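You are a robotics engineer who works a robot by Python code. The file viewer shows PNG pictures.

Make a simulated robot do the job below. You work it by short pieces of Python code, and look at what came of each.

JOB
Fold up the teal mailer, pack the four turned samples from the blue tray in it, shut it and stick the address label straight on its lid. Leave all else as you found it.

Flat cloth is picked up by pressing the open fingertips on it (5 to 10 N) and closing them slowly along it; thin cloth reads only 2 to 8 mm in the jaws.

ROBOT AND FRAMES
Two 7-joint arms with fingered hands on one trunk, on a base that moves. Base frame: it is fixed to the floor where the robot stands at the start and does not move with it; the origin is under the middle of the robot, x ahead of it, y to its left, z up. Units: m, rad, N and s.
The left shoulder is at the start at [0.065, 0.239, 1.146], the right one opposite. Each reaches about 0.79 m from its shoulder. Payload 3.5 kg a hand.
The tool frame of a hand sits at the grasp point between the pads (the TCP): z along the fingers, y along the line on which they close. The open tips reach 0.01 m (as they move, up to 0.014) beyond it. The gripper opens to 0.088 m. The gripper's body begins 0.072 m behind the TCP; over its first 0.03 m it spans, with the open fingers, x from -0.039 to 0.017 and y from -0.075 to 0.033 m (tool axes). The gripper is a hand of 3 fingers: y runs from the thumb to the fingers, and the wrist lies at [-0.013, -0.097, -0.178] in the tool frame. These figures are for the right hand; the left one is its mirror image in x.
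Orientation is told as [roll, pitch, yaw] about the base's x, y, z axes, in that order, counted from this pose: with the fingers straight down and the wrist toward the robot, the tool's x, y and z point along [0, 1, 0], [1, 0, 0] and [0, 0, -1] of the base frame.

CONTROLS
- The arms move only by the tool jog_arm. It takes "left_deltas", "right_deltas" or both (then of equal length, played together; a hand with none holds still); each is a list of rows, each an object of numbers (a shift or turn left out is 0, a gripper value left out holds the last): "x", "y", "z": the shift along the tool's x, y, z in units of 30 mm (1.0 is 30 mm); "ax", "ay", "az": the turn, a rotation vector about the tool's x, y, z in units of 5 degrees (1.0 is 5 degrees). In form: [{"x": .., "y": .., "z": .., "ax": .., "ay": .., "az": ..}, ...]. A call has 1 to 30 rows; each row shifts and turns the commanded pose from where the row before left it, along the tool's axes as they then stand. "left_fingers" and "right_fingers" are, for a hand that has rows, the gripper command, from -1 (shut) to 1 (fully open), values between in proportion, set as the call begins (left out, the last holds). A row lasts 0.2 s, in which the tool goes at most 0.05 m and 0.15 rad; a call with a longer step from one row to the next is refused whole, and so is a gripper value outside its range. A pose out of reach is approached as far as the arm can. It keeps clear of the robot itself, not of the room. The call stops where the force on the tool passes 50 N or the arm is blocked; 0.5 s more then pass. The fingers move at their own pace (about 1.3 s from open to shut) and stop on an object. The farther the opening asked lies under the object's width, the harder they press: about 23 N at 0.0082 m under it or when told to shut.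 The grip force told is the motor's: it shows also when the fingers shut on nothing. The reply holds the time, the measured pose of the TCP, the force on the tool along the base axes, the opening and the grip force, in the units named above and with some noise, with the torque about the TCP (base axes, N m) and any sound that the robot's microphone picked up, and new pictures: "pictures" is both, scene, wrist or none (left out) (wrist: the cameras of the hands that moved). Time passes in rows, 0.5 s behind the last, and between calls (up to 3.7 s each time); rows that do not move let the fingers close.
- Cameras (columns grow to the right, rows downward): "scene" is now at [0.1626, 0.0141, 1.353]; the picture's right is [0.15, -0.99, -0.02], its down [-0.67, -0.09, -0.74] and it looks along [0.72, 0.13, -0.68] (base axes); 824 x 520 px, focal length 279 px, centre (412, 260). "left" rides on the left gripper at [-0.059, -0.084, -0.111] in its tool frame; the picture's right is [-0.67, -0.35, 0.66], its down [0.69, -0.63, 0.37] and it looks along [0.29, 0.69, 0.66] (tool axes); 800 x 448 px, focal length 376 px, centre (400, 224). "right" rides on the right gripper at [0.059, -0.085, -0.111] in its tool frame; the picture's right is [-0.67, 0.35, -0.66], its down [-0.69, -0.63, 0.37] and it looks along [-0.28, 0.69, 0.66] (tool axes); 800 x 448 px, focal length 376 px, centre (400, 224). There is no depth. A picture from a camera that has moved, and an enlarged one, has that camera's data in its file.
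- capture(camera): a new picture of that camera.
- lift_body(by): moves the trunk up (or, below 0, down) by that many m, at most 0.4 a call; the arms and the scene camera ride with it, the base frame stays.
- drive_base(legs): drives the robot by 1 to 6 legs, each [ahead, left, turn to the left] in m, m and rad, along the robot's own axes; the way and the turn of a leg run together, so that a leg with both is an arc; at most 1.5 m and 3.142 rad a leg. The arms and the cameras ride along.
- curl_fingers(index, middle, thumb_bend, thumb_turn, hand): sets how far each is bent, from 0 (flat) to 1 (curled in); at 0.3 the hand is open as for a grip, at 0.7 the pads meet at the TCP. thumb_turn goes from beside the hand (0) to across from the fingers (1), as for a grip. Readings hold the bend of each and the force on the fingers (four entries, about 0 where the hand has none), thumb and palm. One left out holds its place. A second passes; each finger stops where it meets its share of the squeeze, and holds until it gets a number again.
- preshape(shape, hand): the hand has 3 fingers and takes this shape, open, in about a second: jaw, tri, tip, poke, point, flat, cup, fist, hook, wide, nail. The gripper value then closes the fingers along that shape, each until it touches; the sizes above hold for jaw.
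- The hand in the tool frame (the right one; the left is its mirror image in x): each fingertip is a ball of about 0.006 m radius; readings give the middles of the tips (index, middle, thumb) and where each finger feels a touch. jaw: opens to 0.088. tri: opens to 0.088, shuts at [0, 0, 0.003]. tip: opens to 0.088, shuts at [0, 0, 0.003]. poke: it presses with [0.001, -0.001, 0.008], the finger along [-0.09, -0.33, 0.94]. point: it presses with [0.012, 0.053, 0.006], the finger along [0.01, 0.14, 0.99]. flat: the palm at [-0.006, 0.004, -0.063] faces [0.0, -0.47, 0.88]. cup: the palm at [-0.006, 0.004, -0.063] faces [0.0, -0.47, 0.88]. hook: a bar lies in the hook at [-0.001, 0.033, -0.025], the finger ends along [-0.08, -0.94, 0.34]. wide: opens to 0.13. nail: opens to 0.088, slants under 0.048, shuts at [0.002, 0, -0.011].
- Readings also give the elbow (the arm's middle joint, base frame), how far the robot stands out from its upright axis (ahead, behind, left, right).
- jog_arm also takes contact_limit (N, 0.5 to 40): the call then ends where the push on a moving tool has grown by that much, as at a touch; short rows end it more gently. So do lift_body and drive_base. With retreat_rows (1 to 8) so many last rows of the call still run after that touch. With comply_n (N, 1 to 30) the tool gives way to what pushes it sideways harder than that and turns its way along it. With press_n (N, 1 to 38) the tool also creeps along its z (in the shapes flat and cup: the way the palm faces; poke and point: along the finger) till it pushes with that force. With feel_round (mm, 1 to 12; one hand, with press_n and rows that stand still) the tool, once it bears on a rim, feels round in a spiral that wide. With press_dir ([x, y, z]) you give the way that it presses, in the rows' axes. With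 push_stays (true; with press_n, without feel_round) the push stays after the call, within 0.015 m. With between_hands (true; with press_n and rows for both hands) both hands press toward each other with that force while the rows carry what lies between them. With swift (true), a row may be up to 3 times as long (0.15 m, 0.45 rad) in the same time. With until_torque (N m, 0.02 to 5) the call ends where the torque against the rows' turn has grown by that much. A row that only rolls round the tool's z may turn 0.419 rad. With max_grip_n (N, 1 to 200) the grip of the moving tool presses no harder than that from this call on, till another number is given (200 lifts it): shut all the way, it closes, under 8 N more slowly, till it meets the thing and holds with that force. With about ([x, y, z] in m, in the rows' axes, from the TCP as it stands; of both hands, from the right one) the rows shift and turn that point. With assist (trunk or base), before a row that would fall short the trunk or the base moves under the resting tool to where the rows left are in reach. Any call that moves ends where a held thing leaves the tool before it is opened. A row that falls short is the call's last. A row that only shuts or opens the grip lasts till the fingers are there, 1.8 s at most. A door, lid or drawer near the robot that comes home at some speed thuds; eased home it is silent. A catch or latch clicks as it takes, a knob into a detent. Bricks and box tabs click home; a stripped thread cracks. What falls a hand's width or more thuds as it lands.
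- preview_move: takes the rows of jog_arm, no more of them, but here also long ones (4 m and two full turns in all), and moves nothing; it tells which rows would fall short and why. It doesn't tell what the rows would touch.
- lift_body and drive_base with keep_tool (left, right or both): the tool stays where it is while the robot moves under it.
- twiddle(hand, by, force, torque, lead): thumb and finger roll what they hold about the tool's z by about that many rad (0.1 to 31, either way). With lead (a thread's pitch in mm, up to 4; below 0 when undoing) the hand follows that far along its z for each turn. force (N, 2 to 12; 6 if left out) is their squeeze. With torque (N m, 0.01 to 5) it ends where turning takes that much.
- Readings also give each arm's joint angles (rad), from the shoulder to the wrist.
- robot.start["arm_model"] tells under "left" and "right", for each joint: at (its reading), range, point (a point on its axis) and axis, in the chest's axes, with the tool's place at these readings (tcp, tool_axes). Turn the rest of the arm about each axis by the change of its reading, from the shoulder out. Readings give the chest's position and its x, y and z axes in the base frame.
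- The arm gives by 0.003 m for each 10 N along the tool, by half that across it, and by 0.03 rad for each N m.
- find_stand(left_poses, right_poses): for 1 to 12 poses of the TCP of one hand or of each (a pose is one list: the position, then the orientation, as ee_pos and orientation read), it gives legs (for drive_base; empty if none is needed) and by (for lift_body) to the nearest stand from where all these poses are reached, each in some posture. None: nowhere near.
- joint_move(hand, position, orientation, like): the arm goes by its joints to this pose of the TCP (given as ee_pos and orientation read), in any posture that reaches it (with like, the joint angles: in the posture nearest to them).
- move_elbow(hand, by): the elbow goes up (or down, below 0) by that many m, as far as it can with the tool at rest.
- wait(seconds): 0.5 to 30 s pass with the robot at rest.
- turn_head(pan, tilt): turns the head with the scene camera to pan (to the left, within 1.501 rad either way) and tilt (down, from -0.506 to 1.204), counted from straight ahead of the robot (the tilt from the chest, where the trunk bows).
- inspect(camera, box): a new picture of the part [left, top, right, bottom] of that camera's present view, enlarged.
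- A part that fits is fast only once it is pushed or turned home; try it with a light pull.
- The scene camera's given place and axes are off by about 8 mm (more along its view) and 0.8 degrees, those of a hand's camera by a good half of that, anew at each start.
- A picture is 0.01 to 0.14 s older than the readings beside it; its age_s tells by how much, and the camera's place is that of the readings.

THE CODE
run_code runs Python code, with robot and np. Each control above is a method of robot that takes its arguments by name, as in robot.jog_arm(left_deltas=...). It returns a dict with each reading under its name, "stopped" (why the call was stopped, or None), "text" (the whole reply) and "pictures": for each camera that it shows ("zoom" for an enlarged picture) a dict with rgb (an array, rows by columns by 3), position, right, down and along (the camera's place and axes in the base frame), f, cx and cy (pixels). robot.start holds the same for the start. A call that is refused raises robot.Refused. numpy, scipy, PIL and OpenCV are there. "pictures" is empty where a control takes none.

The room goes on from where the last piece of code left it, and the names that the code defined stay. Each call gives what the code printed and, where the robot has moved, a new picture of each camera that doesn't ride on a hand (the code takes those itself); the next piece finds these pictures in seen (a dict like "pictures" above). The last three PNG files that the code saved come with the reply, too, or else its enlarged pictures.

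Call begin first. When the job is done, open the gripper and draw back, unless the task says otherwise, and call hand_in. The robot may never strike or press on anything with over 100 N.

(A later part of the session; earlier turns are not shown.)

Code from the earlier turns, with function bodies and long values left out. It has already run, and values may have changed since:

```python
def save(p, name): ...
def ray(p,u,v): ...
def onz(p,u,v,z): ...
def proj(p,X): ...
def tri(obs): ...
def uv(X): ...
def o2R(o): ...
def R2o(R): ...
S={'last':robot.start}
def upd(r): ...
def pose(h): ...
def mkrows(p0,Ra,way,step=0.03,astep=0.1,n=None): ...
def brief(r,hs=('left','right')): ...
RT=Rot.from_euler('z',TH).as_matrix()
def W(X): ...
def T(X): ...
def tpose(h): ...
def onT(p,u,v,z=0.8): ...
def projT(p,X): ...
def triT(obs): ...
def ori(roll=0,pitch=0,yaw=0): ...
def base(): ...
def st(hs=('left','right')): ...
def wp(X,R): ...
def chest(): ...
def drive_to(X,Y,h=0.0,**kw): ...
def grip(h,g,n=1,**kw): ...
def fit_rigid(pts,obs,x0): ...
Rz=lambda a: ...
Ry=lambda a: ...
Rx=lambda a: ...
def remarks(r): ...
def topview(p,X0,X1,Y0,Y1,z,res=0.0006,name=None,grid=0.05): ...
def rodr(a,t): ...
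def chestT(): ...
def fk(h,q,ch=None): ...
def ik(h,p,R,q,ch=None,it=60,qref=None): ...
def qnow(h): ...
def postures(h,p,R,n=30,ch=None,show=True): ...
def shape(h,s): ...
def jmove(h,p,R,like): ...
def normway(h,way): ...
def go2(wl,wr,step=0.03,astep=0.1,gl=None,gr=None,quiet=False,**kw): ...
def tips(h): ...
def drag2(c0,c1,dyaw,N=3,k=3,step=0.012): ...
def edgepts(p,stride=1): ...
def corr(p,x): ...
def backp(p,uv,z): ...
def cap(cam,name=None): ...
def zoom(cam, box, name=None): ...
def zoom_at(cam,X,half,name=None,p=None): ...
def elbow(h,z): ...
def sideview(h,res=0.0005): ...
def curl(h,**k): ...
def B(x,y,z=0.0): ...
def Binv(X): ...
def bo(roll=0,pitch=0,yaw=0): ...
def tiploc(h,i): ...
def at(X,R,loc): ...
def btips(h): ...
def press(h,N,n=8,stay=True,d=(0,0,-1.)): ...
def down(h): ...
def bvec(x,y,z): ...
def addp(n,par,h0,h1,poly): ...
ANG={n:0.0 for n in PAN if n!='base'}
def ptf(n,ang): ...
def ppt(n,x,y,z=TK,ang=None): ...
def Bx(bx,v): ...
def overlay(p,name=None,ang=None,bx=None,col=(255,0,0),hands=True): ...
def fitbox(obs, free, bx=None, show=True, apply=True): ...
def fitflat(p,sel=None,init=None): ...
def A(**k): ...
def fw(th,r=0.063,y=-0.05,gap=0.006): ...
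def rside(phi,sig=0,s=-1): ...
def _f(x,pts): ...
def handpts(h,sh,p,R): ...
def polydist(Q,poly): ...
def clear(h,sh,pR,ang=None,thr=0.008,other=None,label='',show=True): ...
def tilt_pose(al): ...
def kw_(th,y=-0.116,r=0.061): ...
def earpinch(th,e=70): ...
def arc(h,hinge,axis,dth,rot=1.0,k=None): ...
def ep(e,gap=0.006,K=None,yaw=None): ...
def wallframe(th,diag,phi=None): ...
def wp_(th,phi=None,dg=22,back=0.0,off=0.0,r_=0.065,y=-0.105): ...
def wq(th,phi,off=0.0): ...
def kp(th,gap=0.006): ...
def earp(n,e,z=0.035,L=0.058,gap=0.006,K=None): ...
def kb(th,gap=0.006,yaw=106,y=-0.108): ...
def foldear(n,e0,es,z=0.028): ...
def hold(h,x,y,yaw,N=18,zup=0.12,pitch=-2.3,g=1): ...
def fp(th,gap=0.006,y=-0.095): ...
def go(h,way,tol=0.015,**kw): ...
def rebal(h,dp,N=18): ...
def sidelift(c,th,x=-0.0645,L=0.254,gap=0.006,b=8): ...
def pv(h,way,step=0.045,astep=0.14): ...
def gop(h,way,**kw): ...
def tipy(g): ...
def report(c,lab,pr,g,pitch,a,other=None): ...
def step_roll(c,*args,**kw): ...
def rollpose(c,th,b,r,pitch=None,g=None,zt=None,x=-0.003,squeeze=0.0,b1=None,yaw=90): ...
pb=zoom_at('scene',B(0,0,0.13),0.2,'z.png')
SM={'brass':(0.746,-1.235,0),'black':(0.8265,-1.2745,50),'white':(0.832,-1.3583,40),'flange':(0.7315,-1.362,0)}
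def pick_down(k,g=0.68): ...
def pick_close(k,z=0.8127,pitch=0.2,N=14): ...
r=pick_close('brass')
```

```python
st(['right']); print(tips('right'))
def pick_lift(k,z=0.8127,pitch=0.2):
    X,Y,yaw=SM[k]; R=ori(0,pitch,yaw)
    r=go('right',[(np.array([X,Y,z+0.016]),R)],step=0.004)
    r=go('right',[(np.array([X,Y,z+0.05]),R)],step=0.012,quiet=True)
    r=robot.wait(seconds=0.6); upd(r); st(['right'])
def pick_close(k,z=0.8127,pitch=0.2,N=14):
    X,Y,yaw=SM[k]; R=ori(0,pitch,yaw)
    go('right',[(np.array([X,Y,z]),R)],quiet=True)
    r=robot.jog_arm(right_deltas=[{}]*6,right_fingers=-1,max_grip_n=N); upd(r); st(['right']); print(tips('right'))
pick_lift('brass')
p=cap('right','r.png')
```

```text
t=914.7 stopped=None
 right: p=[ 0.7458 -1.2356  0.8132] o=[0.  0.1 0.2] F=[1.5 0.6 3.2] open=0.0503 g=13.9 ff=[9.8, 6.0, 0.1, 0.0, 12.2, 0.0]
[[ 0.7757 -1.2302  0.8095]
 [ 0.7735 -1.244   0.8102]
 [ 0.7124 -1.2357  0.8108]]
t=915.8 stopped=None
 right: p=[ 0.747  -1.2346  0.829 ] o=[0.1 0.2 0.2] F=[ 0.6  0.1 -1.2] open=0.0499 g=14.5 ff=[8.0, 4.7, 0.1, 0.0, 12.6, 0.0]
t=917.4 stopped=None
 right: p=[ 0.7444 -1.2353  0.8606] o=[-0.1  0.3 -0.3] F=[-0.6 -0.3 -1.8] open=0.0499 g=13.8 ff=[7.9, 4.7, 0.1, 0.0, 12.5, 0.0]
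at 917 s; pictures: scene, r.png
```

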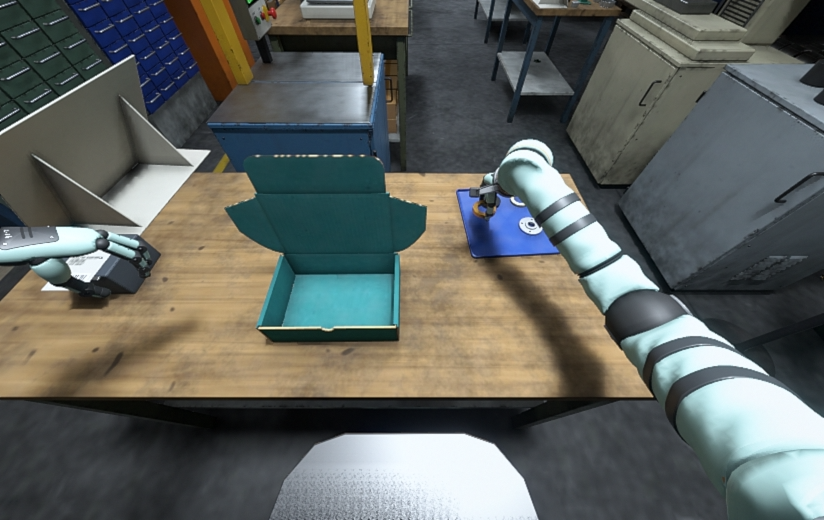

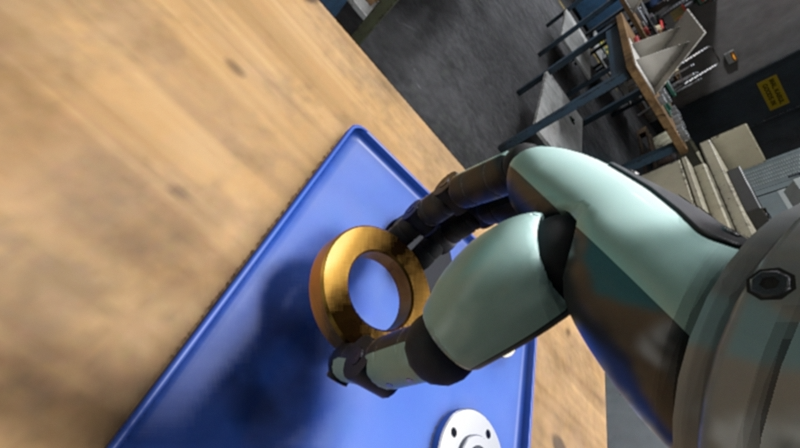

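```python
def carry_place(x,y,yaw=70,pitch=0.2):
    R=bo(0,pitch,yaw); tgt=B(x,y,0.0); 
    p,R0=tpose('right')
    way=[(np.array([p[0]-0.06,p[1],0.87]),R0),(np.array([0.53,-1.20,0.905]),ori(0,pitch,40)),(B(-0.02,-0.13,0.105),R),(B(min(x,0.0),y,0.105),R),(B(x,y,0.07),R),(B(x,y,0.028),R)]
    for w in way[1:]: clear('right',0.2,w,ANG,thr=0.009)
    gop('right',way,step=0.025,astep=0.08,quiet=True)
    r=go('right',[(B(x,y,0.009),R)],step=0.002,contact_limit=2.5)
    return r
def release(x,y,yaw=70,pitch=0.2,g=0.5):
    R=bo(0,pitch,yaw)
    r=robot.jog_arm(right_deltas=[{}]*3,right_fingers=g); upd(r); st(['right'])
    go('right',[(B(x,y,0.06),R),(B(min(x,0.0),y,0.105),R)],step=0.015,quiet=True)
r=carry_place(0.028,0.047)
p=cap('right','r.png')
```

```text
right 
 right 
 right 
 right 
 right 
   >> stopped in row 10 (right hand): the force on the tool changed by as much as was asked; the commanded pose now lies on the row's line, as far along as the tool got
t=926.9 stopped=stopped in row 10 (right hand): the force on the tool changed by as much as was asked; the commanded pose now lies on the row's line, as far along as the tool got
 right: p=[ 0.5426 -0.8622  0.8129] o=[-0.   0.2 70.7] F=[ 0.6 -0.1 -0.6] open=0.0496 g=13.8 ff=[8.4, 6.2, 0.1, 0.0, 12.7, 0.1]
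at 927 s; pictures: scene, r.png
```

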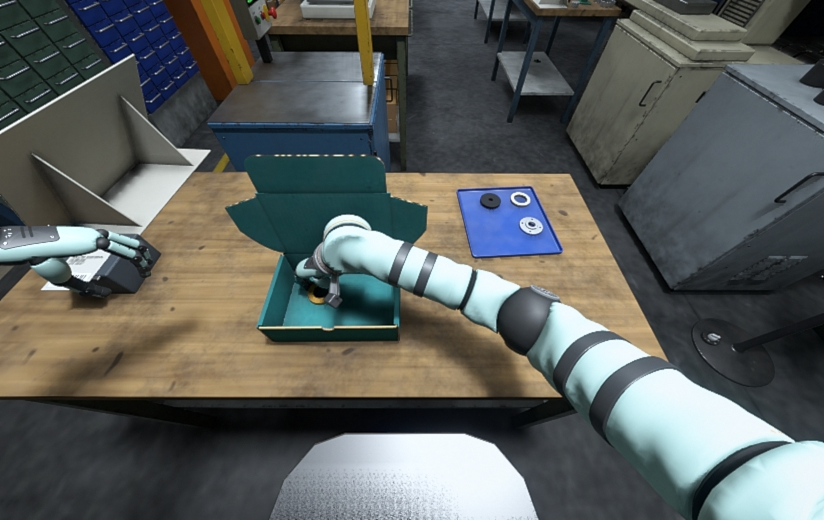

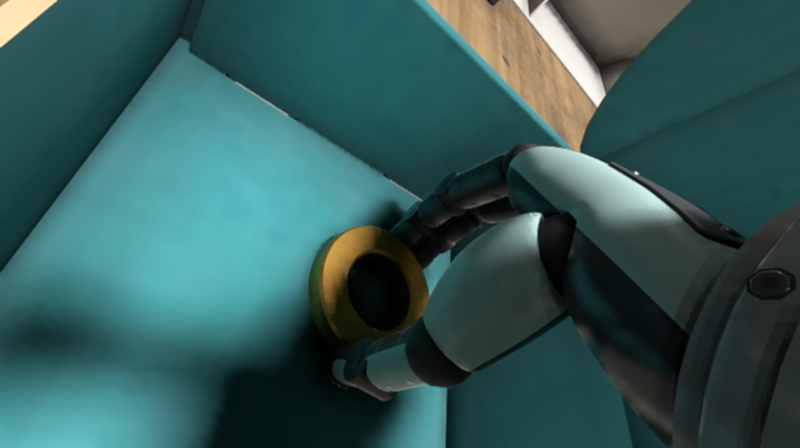

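```python
release(0.028,0.047)
def to_tray():
    gop('right',[(B(-0.02,-0.13,0.11),bo(0,0,70)),(np.array([0.53,-1.21,0.91]),ori(0,0,40)),(np.array([0.68,-1.28,0.90]),ori(0,0,30))],quiet=True)
def pick_down(k,g=0.62):
    X,Y,yaw=SM[k]; R=ori(0,0.2,yaw)
    gop('right',[(np.array([X,Y,0.87]),R),(np.array([X,Y,0.83]),R)],grip=g,quiet=True)
    r=go('right',[(np.array([X,Y,0.808]),R)],step=0.003,contact_limit=3)
    print(tips('right'))
    return r
to_tray()
print(pv('right',[(np.array([*SM['black'][:2],0.87]),ori(0,0,50)),(np.array([*SM['black'][:2],0.808]),ori(0,0,50))]))
print(pv('right',[(np.array([*SM['white'][:2],0.87]),ori(0,0,40)),(np.array([*SM['white'][:2],0.808]),ori(0,0,40))]))
print(robot.find_stand(right_poses=[list(W(np.array([*SM[k][:2],0.808])))+list(R2o(RT@ori(0,0,SM[k][2]))) for k in ('black','white')]+[list(W(B(0.028,-0.047,0.01)))+list(R2o(RT@ori(0,0,70))),list(W(B(-0.03,0.047,0.01)))+list(R2o(RT@ori(0,0,70)))])['text'])
```

```text
t=928.4 stopped=None
 right: p=[ 0.5424 -0.8623  0.8132] o=[-0.1  0.2 70.7] F=[-0.1 -0.1  0. ] open=0.0668 g=0.2 ff=[0.0, 0.0, 0.0, 0.0, 0.0, 0.0]
PREVIEW right right hand would fall short: row 4, 5, 6 (row 4: the arm is stretched; short by 0.028 m and 0.052 rad; the last pose is in reach with the trunk moved by -0.15 m; with assist the robot looks for a place from which the rows are in reach)
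right fingertips at the last pose, as now bent (base frame): [[1.485, -0.237, 0.804], [1.498, -0.236, 0.805], [1.498, -0.315, 0.804]]
False
PREVIEW right right hand would fall short: row 4, 5, 6 (row 4: the arm is stretched; short by 0.037 m and 0.035 rad; the last pose is in reach with the trunk moved by -0.2 m; with assist the robot looks for a place from which the rows are in reach)
right fingertips at the last pose, as now bent (base frame): [[1.556, -0.29, 0.803], [1.569, -0.291, 0.804], [1.555, -0.369, 0.804]]
False
legs: [[0.0, -0.075, 0.0], [0.0, 0.0, 0.262]]
by: -0.2
at 935 s; pictures: scene
```

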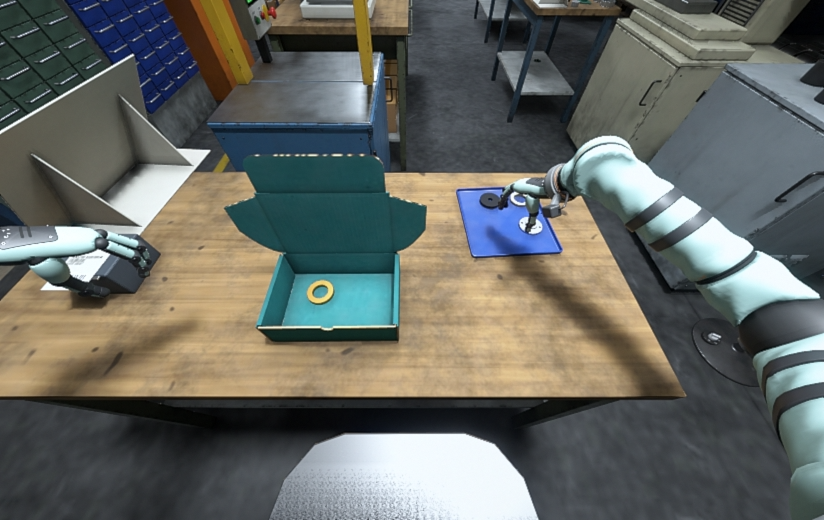

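```python
r=pick_down('flange',g=0.66)
pick_close('flange',z=0.8122)
pick_lift('flange',z=0.8122)
p=cap('right','r.png')
```

```text
>> stopped in row 8 (right hand): the force on the tool changed by as much as was asked; the commanded pose now lies on the row's line, as far along as the tool got
t=939.1 stopped=stopped in row 8 (right hand): the force on the tool changed by as much as was asked; the commanded pose now lies on the row's line, as far along as the tool got
 right: p=[ 0.7305 -1.362   0.8134] o=[ 0.3 -0.1 -0.1] F=[-1.5  0.4  2.1] open=0.0736 g=0.0 ff=[0.0, 2.5, 0.0, 0.1, 0.0, 0.0]
[[ 0.7735 -1.3573  0.8094]
 [ 0.7725 -1.3708  0.8106]
 [ 0.6865 -1.3616  0.8105]]
t=941.8 stopped=None
 right: p=[ 0.7328 -1.3619  0.8149] o=[-0.3  0.3 -0.1] F=[ 1.8 -0.4  4. ] open=0.0509 g=13.9 ff=[9.3, 6.2, 0.1, 0.1, 12.7, 0.0]
[[ 0.7634 -1.3564  0.8119]
 [ 0.7627 -1.371   0.8129]
 [ 0.6997 -1.3624  0.8115]]
   >> stopped in row 4 (right hand): the held thing left the tool; the commanded pose is now the measured one
t=943.2 stopped=stopped in row 4 (right hand): the held thing left the tool; the commanded pose is now the measured one
 right: p=[ 0.7312 -1.363   0.823 ] o=[ 0.3  0.2 -0.1] F=[-1.1  0.5  2.7] open=0.0226 g=5.1 ff=[0.6, 0.4, 0.0, 0.0, 1.2, 0.1]
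   >> stopped in row 3 (right hand): the held thing left the tool; the commanded pose is now the measured one
   !! right off target by 32 mm, 0.2 deg
Traceback (most recent call last):
  File "code132", line 3, in <module>
    pick_lift('flange',z=0.8122)
    ~~~~~~~~~^^^^^^^^^^^^^^^^^^^
  File "code129", line 5, in pick_lift
    r=go('right',[(np.array([X,Y,z+0.05]),R)],step=0.012,quiet=True)
  File "code97", line 5, in go
    if S['err'][0]>tol and not ('contact_limit' in kw or 'press_n' in kw): raise RuntimeError('move fell short: '+str(r['stopped']))
                                                                           ^^^^^^^^^^^^^^^^^^^^^^^^^^^^^^^^^^^^^^^^^^^^^^^^^^^^^^^^^
RuntimeError: move fell short: stopped in row 3 (right hand): the held thing left the tool; the commanded pose is now the measured one
at 944 s; pictures: scene
```

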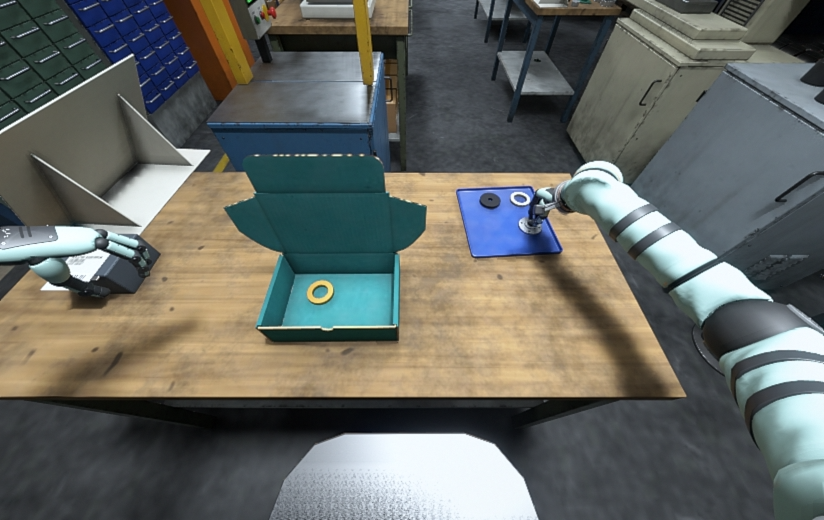

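```python
st(['right']); print(tips('right'))
p,R=tpose('right')
go('right',[(p+np.array([0,0,0.02]),R)],quiet=True)
gop('right',[(np.array([0.68,-1.375,0.86]),ori(0,0,0))],grip=1)
w3=zoom_at('right',np.array([0.7315,-1.362,0.808]),0.05,'r.png')
gop('right',[(np.array([0.56,-1.45,0.88]),ori(0,0,0))],quiet=True)
s3=zoom_at('scene',np.array([0.7315,-1.362,0.808]),0.07,'z.png')
topview(s3,0.68,0.78,-1.41,-1.31,0.8095,0.00015,'t.png',grid=0.01)
```

```text
t=944.1 stopped=stopped in row 3 (right hand): the held thing left the tool; the commanded pose is now the measured one
 right: p=[ 0.7317 -1.3621  0.8303] o=[ 0.2  0.1 -0. ] F=[ 0.3 -0.   0.1] open=0.0087 g=0.2 ff=[0.1, 0.0, 0.0, 0.0, 0.0, 0.0]
[[ 0.7426 -1.3581  0.8274]
 [ 0.7395 -1.3711  0.8276]
 [ 0.7195 -1.362   0.8264]]
t=946.2 stopped=None
 right: p=[ 0.6801 -1.3759  0.8619] o=[-0.3 -0.1 -0.1] F=[ 0.9 -0.7  0.4] open=0.0814 g=0.2 ff=[0.0, 0.0, 0.1, 0.1, 0.1, 0.1]
at 948 s; pictures: scene, r.png, z.png, t.png
```

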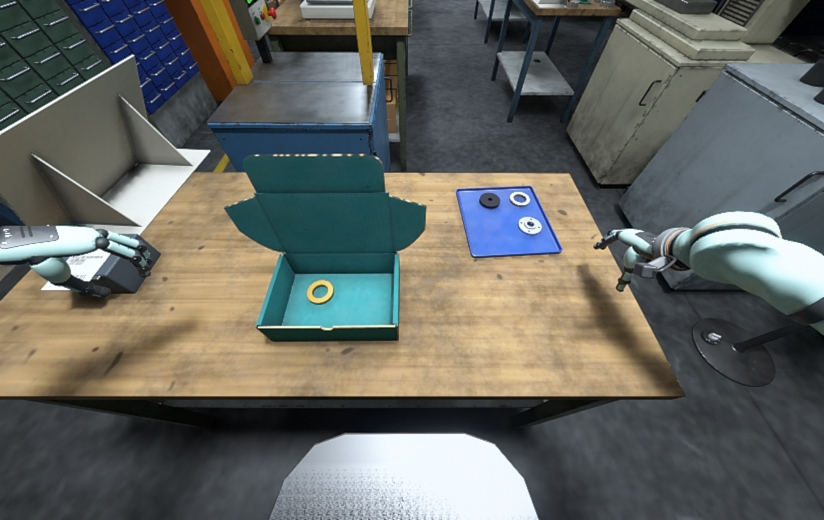

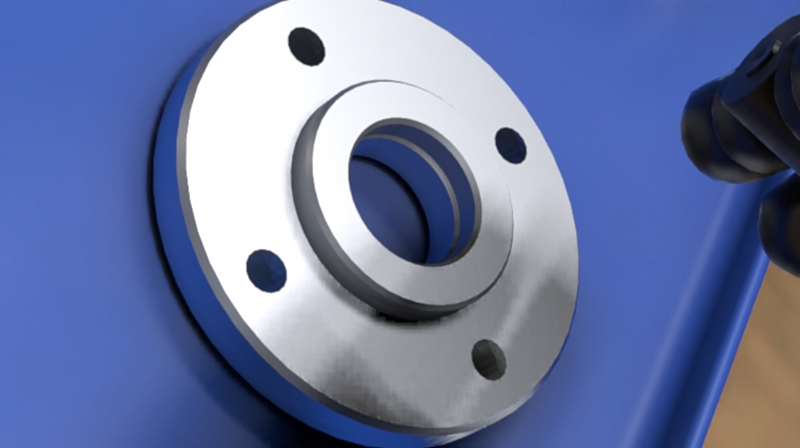

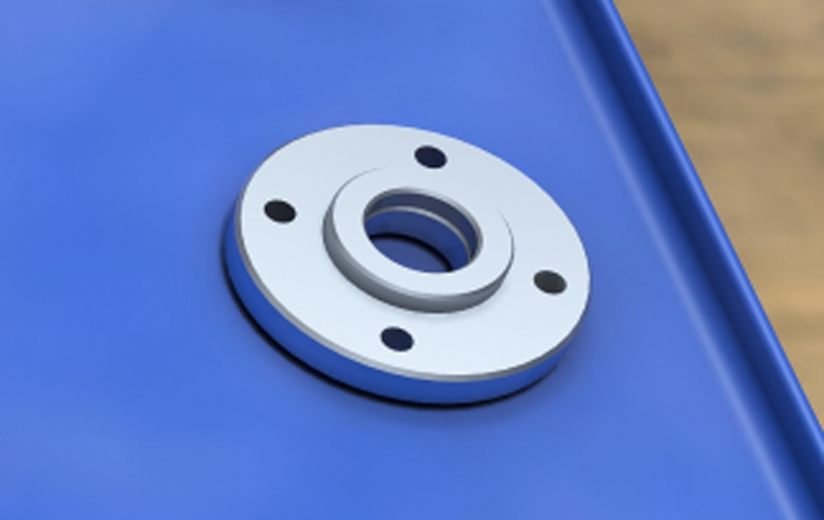

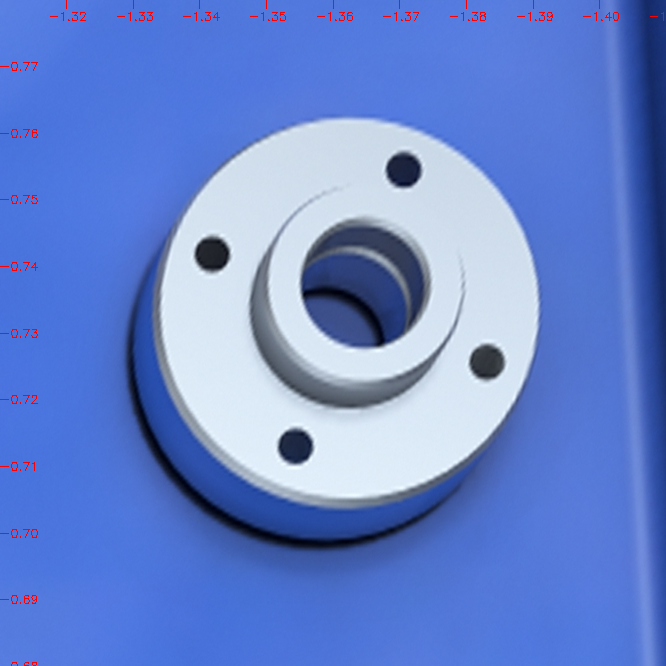

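```python
gop('right',[(np.array([0.7335,-1.3622,0.86]),ori(0,0,0))],quiet=True)
shape('right','nail')
grip('right',-0.05,n=4)
print(S['last']['right_fingertips'], tips('right'))
p=cap('right','r.png')
```

```text
t=954.2 stopped=None
 right: p=[ 0.7353 -1.3631  0.8605] o=[0.2 0.  0.4] F=[-0.5 -0.6  0. ] open=0.0427 g=0.1 ff=[0.1, 0.1, 0.0, 0.0, 0.1, 0.0]
[[-0.0001, 0.0271, -0.0105], [-0.0072, -0.0033, -0.0399], [-0.0001, -0.0273, -0.0128]] [[ 0.7624 -1.3631  0.871 ]
 [ 0.7321 -1.3705  0.9004]
 [ 0.708  -1.3635  0.8733]]
at 954 s; pictures: scene, r.png
```

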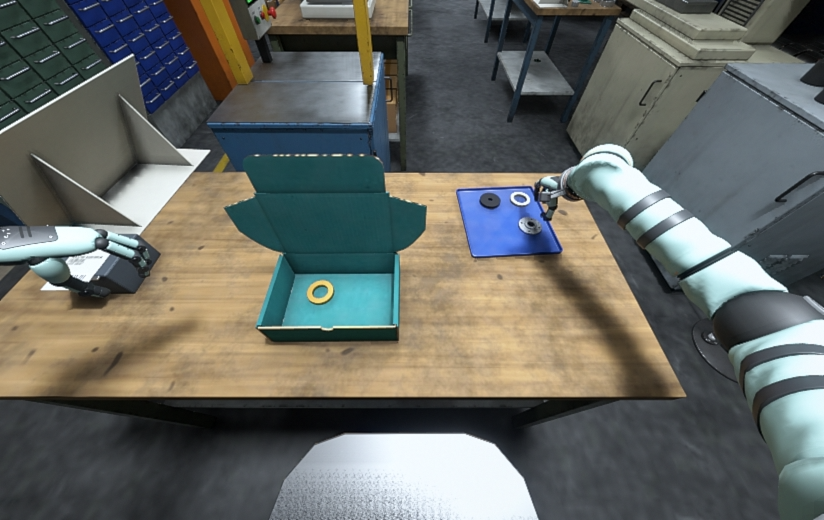

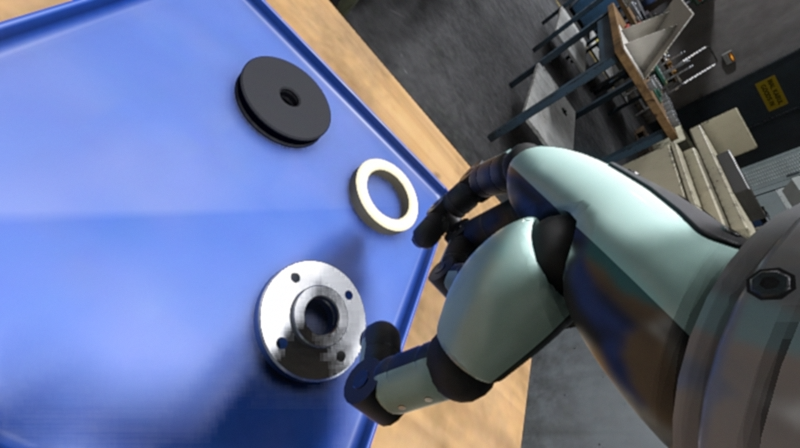

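```python
z=zoom('right',[300,180,500,440],'z.png')
grip('right',-0.14,n=4)
t=tips('right'); print(t)
Rn=ori(0,2.3,0)
tl=np.array(S['last']['right_fingertips']); mid=(tl[0]+tl[2])/2; print(mid, tl)
r=go('right',[(at(np.array([0.7335,-1.3622,0.826]),Rn,mid),Rn)],quiet=True)
print(tips('right'))
r=go('right',[(at(np.array([0.7335,-1.3622,0.811]),Rn,mid),Rn)],step=0.002,contact_limit=2.5)
print(tips('right'), S['last'].get('right_touch'))
z=zoom('right',[260,170,500,440],'z2.png')
```

```text
t=955.4 stopped=None
 right: p=[ 0.7353 -1.3631  0.8605] o=[0.2 0.  0.4] F=[-0.1  0.1 -0.3] open=0.038 g=0.0 ff=[0.0, 0.0, 0.1, 0.1, 0.0, 0.1]
[[ 0.7607 -1.3613  0.8701]
 [ 0.7317 -1.37    0.8997]
 [ 0.7101 -1.3622  0.8735]]
[ 0.0014  0.0001 -0.0113] [[ 0.0017  0.0254 -0.0096]
 [-0.0067 -0.0037 -0.0392]
 [ 0.0011 -0.0252 -0.013 ]]
Traceback (most recent call last):
  File "code135", line 6, in <module>
    r=go('right',[(at(np.array([0.7335,-1.3622,0.826]),Rn,mid),Rn)],quiet=True)
  File "code97", line 4, in go
    r=_go(h,way,**kw)
  File "code29", line 10, in go
    if isinstance(x,tuple): w.append((np.array(x[0],float),x[1]))
                                      ~~~~~~~~^^^^^^^^^^^^
ValueError: setting an array element with a sequence. The requested array has an inhomogeneous shape after 2 dimensions. The detected shape was (2, 3) + inhomogeneous part.
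at 955 s; pictures: scene, z.png
```

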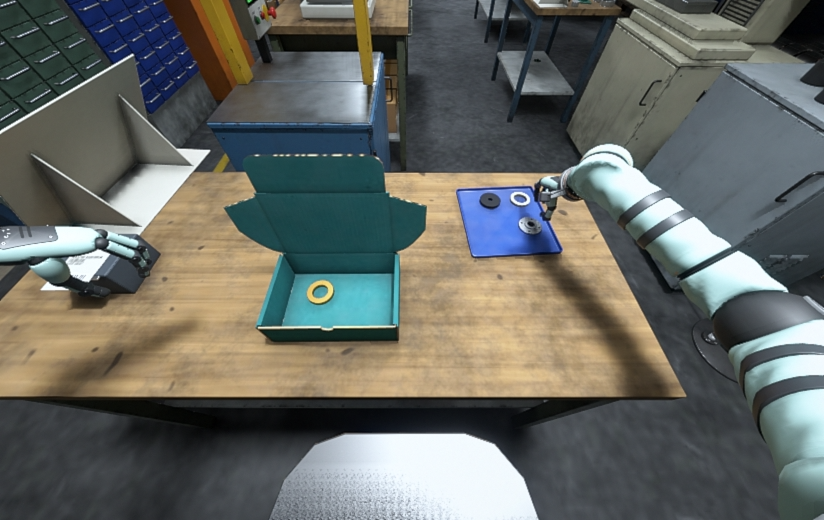

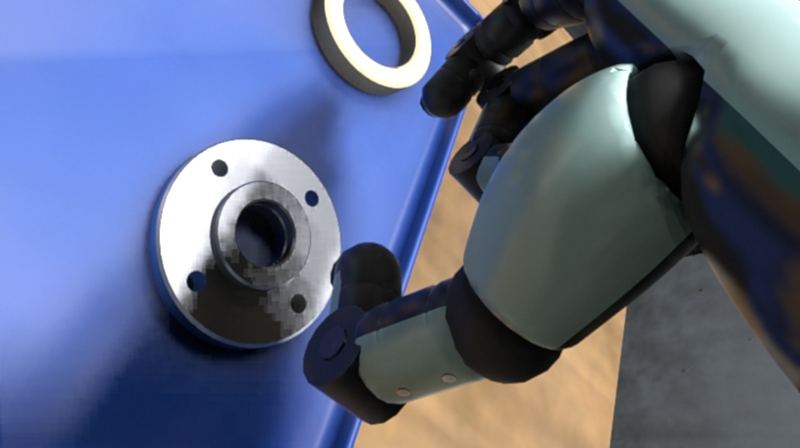

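```python
Rn=ori(0,-3,0)
r=go('right',[at(np.array([0.7335,-1.3622,0.827]),Rn,mid)],quiet=True)
print(tips('right'))
r=go('right',[at(np.array([0.7335,-1.3622,0.811]),Rn,mid)],step=0.002,contact_limit=2.5)
print(tips('right'), S['last'].get('right_touch'))
z=zoom('right',[260,170,500,440],'z2.png')
```

```text
[[ 0.7575 -1.3599  0.8277]
 [ 0.7269 -1.3682  0.8558]
 [ 0.7068 -1.3604  0.8285]]
   >> stopped in row 7 (right hand): the force on the tool changed by as much as was asked; the commanded pose now lies on the row's line, as far along as the tool got
   !! right off target by 8 mm, 0.4 deg
t=958.1 stopped=stopped in row 7 (right hand): the force on the tool changed by as much as was asked; the commanded pose now lies on the row's line, as far along as the tool got
 right: p=[ 0.7355 -1.363   0.8072] o=[-0.2 -2.7 -0.1] F=[0.  1.1 1.4] open=0.038 g=0.1 ff=[0.1, 0.0, 0.1, 0.1, 1.9, 0.0]
[[ 0.7605 -1.3614  0.818 ]
 [ 0.73   -1.3696  0.8462]
 [ 0.7097 -1.3619  0.819 ]] [None, None, [-0.0012, -0.0225, -0.0051]]
at 958 s; pictures: scene, z2.png
```

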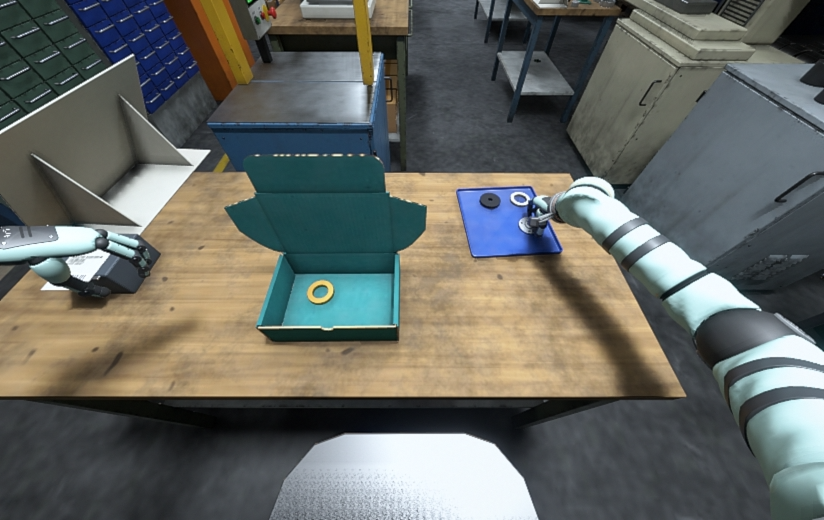

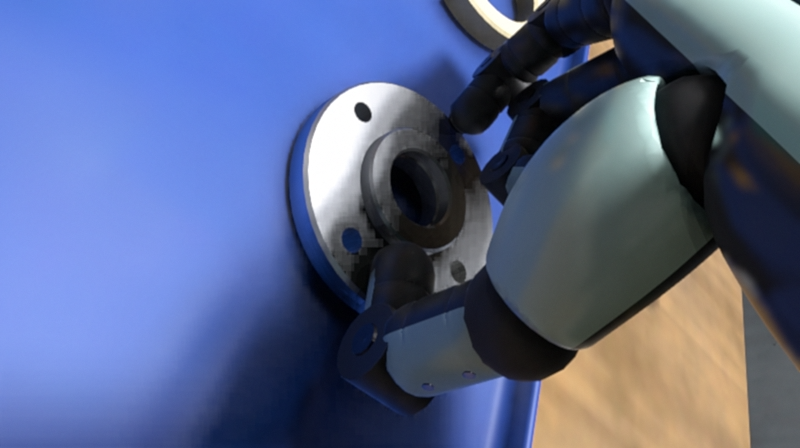

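```python
p,R=tpose('right')
go('right',[(p+np.array([0,0,0.04]),ori(0,0,0))],step=0.01,quiet=True)
shape('right','jaw'); grip('right',-0.41,n=5)
w4=zoom_at('right',np.array([0.7335,-1.362,0.81]),0.06,'r.png')
print(onT(w3,415,192,0.8138), onT(s3,422,229,0.8138), triT([(w3,415,192),(s3,422,229)]))
print(S['last']['right_fingertips'])
```

```text
t=962.4 stopped=None
 right: p=[ 0.7334 -1.3641  0.8464] o=[-0.1 -0.5 -0.1] F=[ 0.2 -0.4  0.3] open=0.0267 g=0.1 ff=[0.0, 0.1, 0.1, 0.0, 0.0, 0.0]
[ 0.7318 -1.3597  0.8138] [ 0.7337 -1.3623  0.8138] (array([ 0.7259, -1.3577,  0.8213]), [array([ 2.5, -3.7]), array([0.5, 3.1])])
[[0.0057, 0.0189, 0.0027], [-0.0088, 0.0198, 0.0033], [-0.0003, -0.0203, 0.0016]]
at 962 s; pictures: scene, r.png
```

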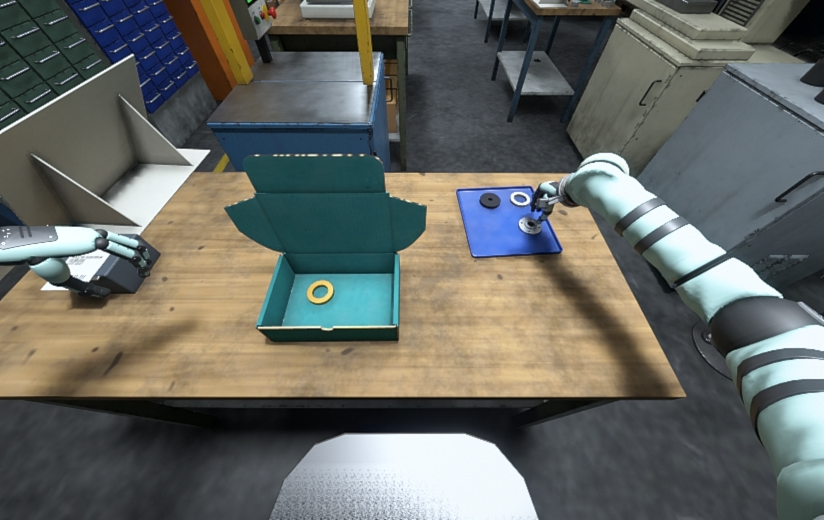

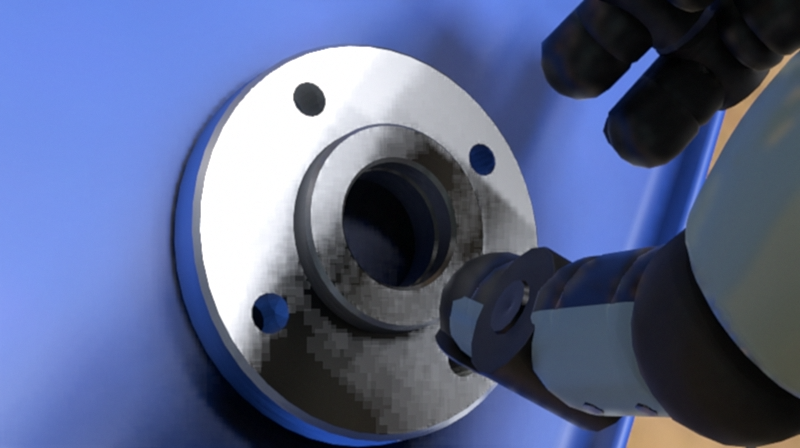

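```python
c4=onT(w4,397,222,0.8138); print(c4, triT([(w3,415,192),(w4,397,222)]))
cf=(c4+onT(w3,415,192,0.8138)+onT(s3,422,229,0.8138))/3; print(cf)
Rf=ori(0,-1.5,0); th=np.array([-0.0003,-0.0203,0.0016])
r=go('right',[at(np.array([cf[0],cf[1],0.826]),Rf,th)],quiet=True)
r=go('right',[at(np.array([cf[0],cf[1],0.806]),Rf,th)],step=0.002,contact_limit=3)
print(tips('right'), S['last'].get('right_touch'))
z=zoom('right',[260,170,500,440],'z2.png')
```

```text
[ 0.7311 -1.3601  0.8138] (array([ 0.7294, -1.359 ,  0.8166]), [array([0.2, 0. ]), array([-0.2, -0. ])])
[ 0.7322 -1.3607  0.8138]
   >> stopped in row 10 (right hand): the force on the tool changed by as much as was asked; the commanded pose now lies on the row's line, as far along as the tool got
   !! right off target by 7 mm, 0.2 deg
t=965.8 stopped=stopped in row 10 (right hand): the force on the tool changed by as much as was asked; the commanded pose now lies on the row's line, as far along as the tool got
 right: p=[ 0.7535 -1.3595  0.8148] o=[ 0.1 -1.4  0.2] F=[0.9 0.3 1.3] open=0.0266 g=0.1 ff=[0.0, 0.0, 0.0, 0.0, 1.6, 0.0]
[[ 0.7725 -1.3538  0.8126]
 [ 0.7734 -1.3683  0.812 ]
 [ 0.7333 -1.3597  0.8111]] [None, None, [0.0024, -0.0225, 0.0097]]
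at 966 s; pictures: scene, z2.png
```

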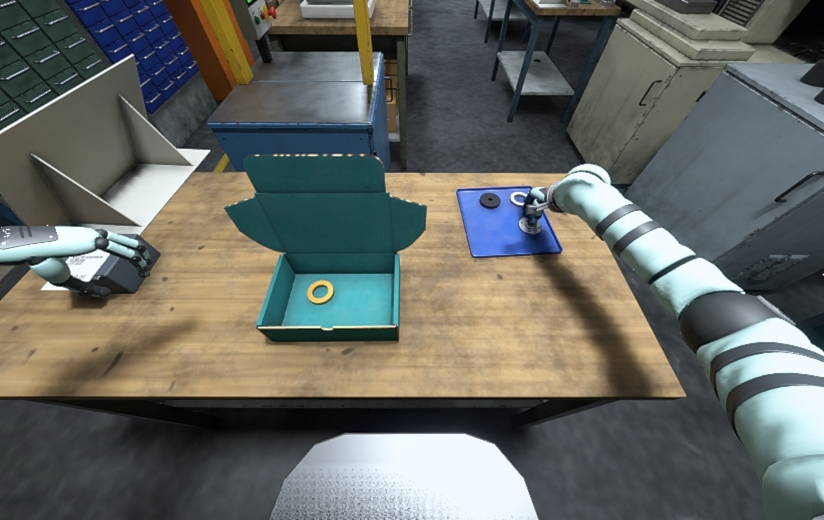

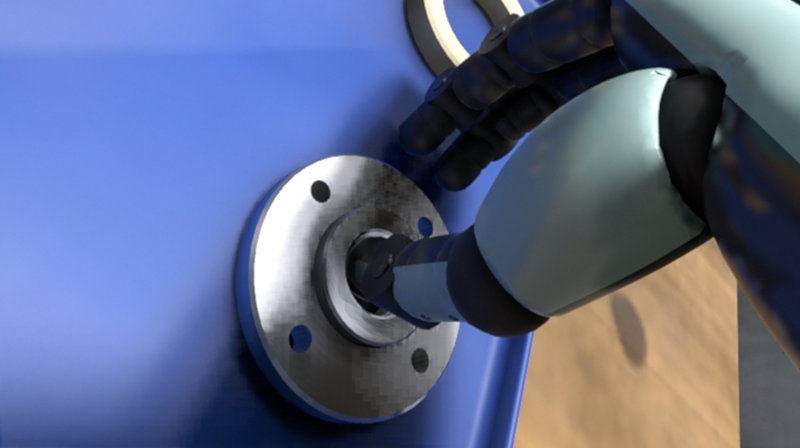

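```python
p0,_=at(np.array([cf[0],cf[1],0.8108]),ori(0,0,0),th)
Rf=ori(0,0,0)
r=go('right',[(p0,Rf)],quiet=True)
r=robot.jog_arm(right_deltas=[{}]*6,right_fingers=-1,max_grip_n=10); upd(r); st(['right']); print(tips('right'), S['last'].get('right_touch'))
r=go('right',[(p0+np.array([0,0,0.012]),Rf)],step=0.003,tol=1)
r=robot.wait(seconds=1.5); upd(r); st(['right']); print(S['last'].get('right_touch'), S['last']['right_mean force'])
z=zoom('right',[260,170,500,440],'z2.png')
```

```text
t=968.0 stopped=None
 right: p=[ 0.7529 -1.3605  0.8152] o=[-0.1 -0.3  0.3] F=[-2.2  0.8  5.4] open=0.0138 g=10.0 ff=[5.2, 3.4, 0.1, 0.2, 11.9, 0.0]
[[ 0.7645 -1.3551  0.8122]
 [ 0.7639 -1.3707  0.8124]
 [ 0.7384 -1.3608  0.8118]] [[0.0038, 0.0072, 0.0045], [-0.0077, 0.0066, 0.0037], [0.0011, -0.0117, 0.0043]]
t=969.7 stopped=None
 right: p=[ 0.7521 -1.3615  0.822 ] o=[-0.3  0.1 -0.3] F=[ 0.6 -0.7 -1.2] open=0.0111 g=10.2 ff=[4.0, 5.0, 0.0, 0.0, 7.4, 0.0]
t=971.2 stopped=None
 right: p=[ 0.752  -1.3612  0.8219] o=[-0.2  0.1 -0.3] F=[ 0.7  0.6 -1.9] open=0.0083 g=10.5 ff=[0.7, 8.0, 0.1, 0.0, 7.6, 0.1]
[[0.0058, 0.0003, 0.0043], [-0.0061, 0.01, 0.0113], [-0.0001, -0.0077, 0.0037]] [-0.03, -0.22, -1.49]
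at 971 s; pictures: scene, z2.png
```

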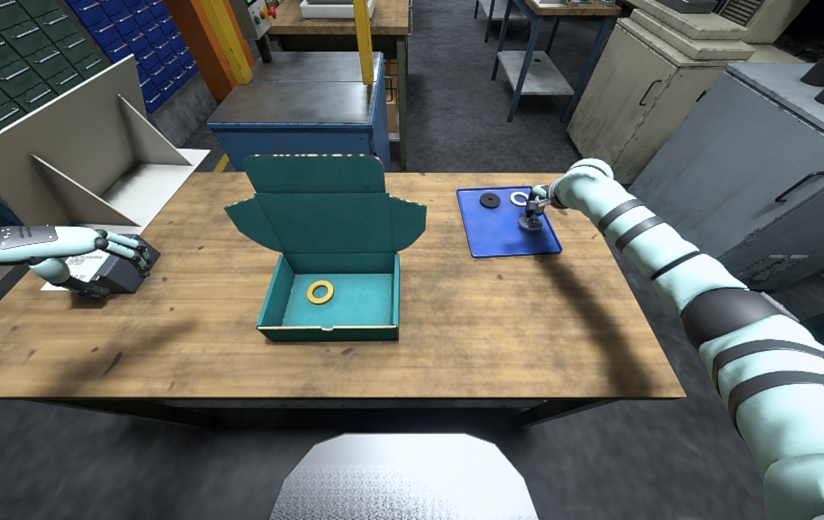

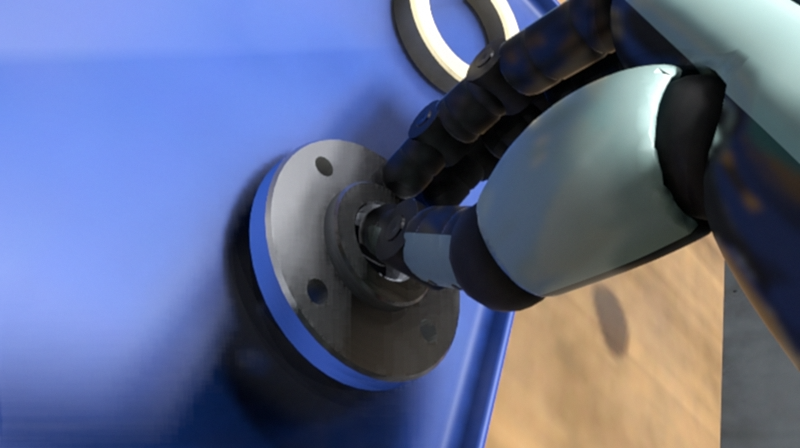

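```python
r=robot.wait(seconds=1.0); upd(r); st(['right']); print(S['last'].get('right_touch'), S['last']['right_mean force'])
w5=zoom('right',[260,170,500,440],'z2.png')
s5=zoom_at('scene',np.array([0.7315,-1.372,0.812]),0.07,'z.png')
```

```text
t=972.2 stopped=None
 right: p=[ 0.752  -1.3612  0.8218] o=[-0.2  0.1 -0.3] F=[-0.8  0.1 -1.4] open=0.0071 g=10.1 ff=[0.5, 7.9, 0.0, 0.0, 8.0, 0.0]
[[0.0041, -0.0002, 0.0041], [-0.0077, 0.0108, 0.0108], [-0.0002, -0.0064, 0.0033]] [-0.01, 0.16, -1.35]
at 972 s; pictures: scene, z2.png, z.png
```

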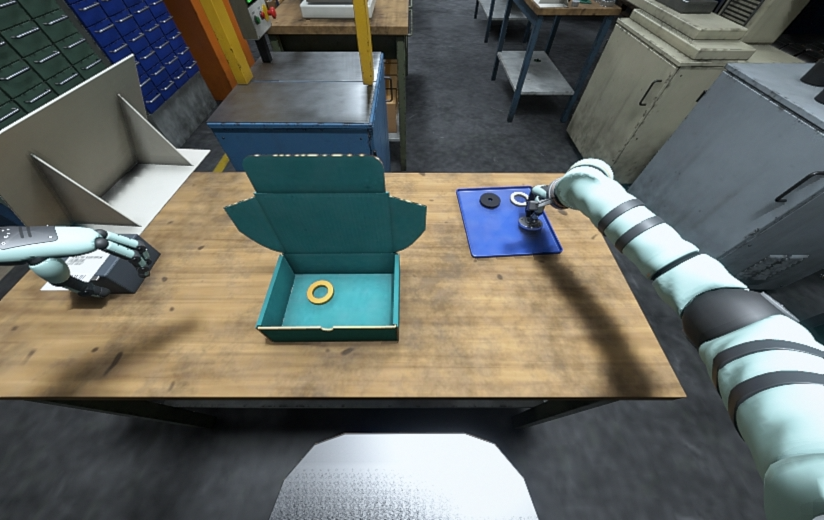

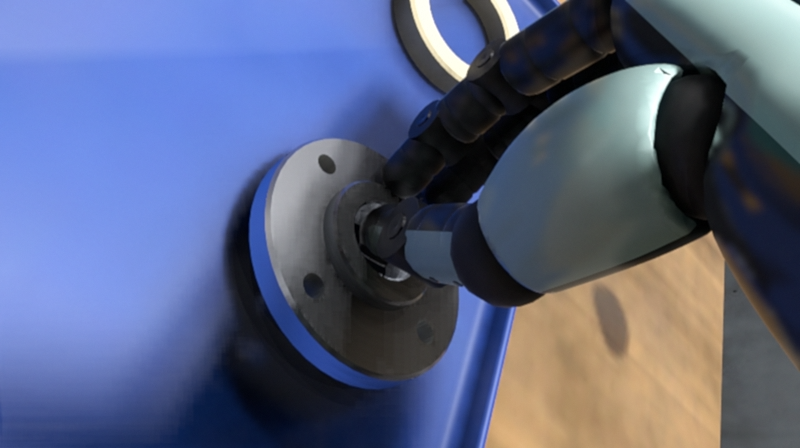

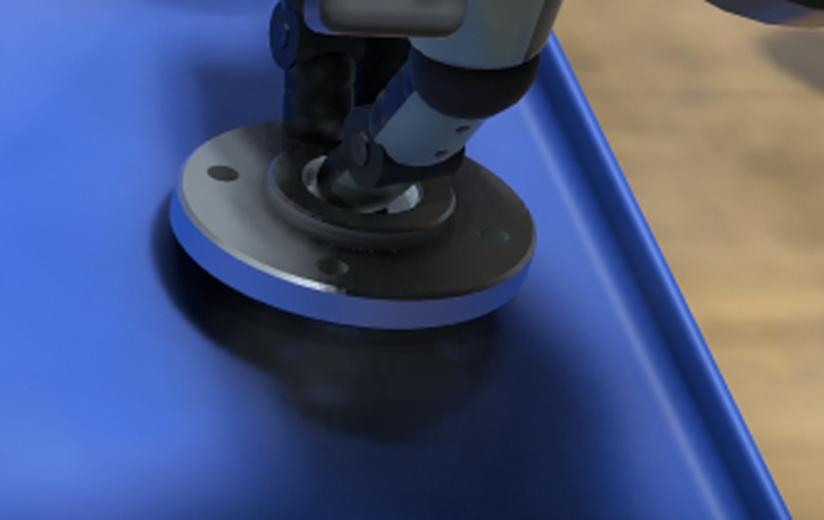

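```python
p,R=tpose('right')
p=p0+np.array([0,0,0.012])
r=go('right',[(p+np.array([0,0,0.007]),Rf),(p+np.array([0,-0.027,0.007]),Rf),(p+np.array([0,-0.027,-0.002]),Rf)],step=0.01,tol=1)
r=go('right',[(p+np.array([0,-0.027,-0.007]),Rf)],step=0.002,contact_limit=2.5)
print(S['last'].get('right_touch'))
w5=zoom('right',[260,170,500,440],'z2.png')
s5=zoom_at('scene',np.array([0.7315,-1.39,0.812]),0.07,'z.png')
```

```text
t=973.7 stopped=None
 right: p=[ 0.7523 -1.3842  0.8246] o=[ 0.3  0.2 -0.3] F=[-0.1  0.3  2.8] open=0.0066 g=5.3 ff=[1.3, 2.3, 0.0, 0.0, 3.6, 0.0]
   >> stopped in row 1 (right hand): the force on the tool changed by as much as was asked; the commanded pose now lies on the row's line, as far along as the tool got
   !! right off target by 9 mm, 0.4 deg
t=974.4 stopped=stopped in row 1 (right hand): the force on the tool changed by as much as was asked; the commanded pose now lies on the row's line, as far along as the tool got
 right: p=[ 0.7513 -1.3854  0.8259] o=[ 0.3  0.2 -0.3] F=[-0.5  1.1  3.5] open=0.0036 g=8.1 ff=[0.0, 1.7, 0.0, 0.1, 3.4, 0.1]
[None, [-0.012, 0.0014, 0.0074], [0.0006, -0.0033, 0.0051]]
at 974 s; pictures: scene, z2.png, z.png
```

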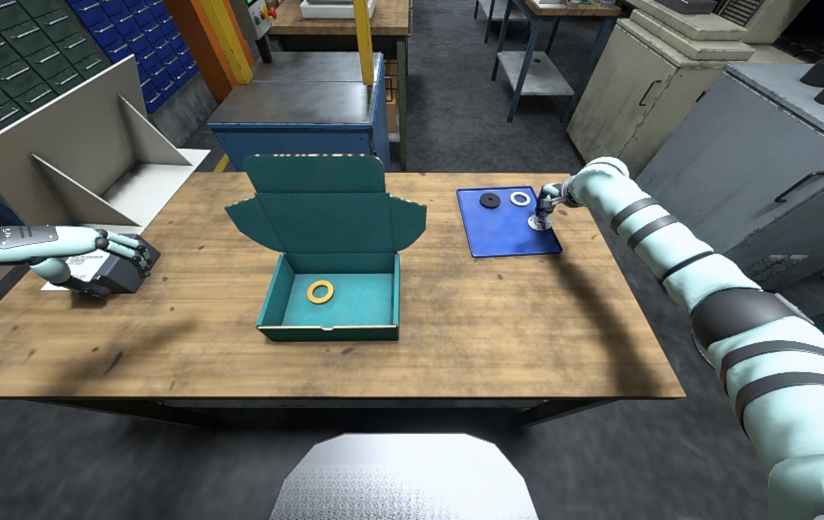

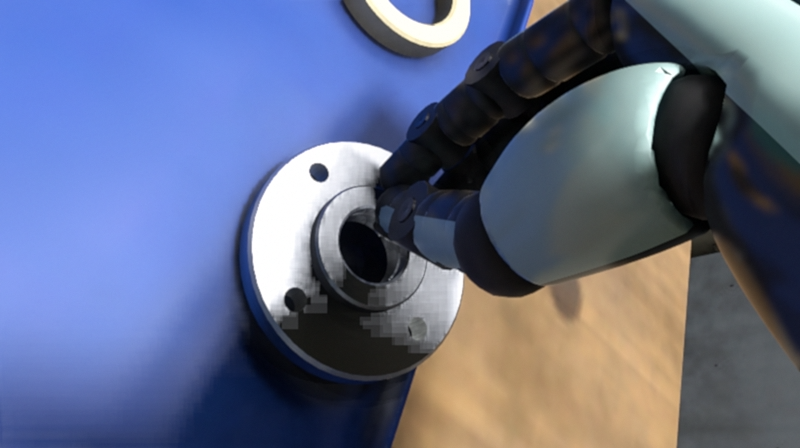

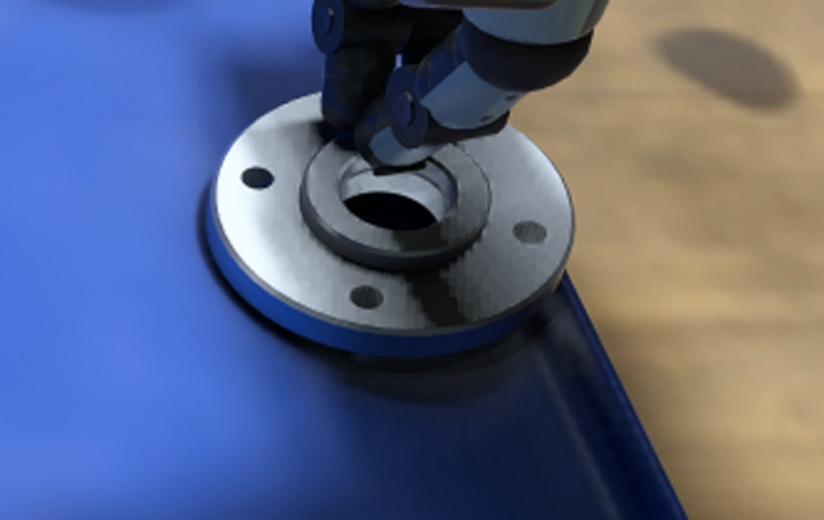

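```python
p,R=tpose('right')
go('right',[(p+np.array([0,0,0.03]),Rf)],step=0.008,quiet=True,tol=1)
gop('right',[(np.array([0.72,-1.40,0.86]),ori(0,0,0))],grip=0.7,quiet=True)
w6=zoom_at('right',np.array([0.738,-1.385,0.81]),0.06,'r.png')
gop('right',[(np.array([0.66,-1.43,0.86]),ori(0,0,-20))],quiet=True)
w7=zoom_at('right',np.array([0.738,-1.385,0.81]),0.06,'r2.png')
gop('right',[(np.array([0.56,-1.47,0.88]),ori(0,0,0))],quiet=True)
s6=zoom_at('scene',np.array([0.738,-1.385,0.808]),0.07,'z.png')
```

```text
>> stopped in row 3 (right hand): the held thing left the tool; the commanded pose is now the measured one
   !! right off target by 20 mm, 0.5 deg
at 979 s; pictures: scene, r.png, r2.png, z.png
```

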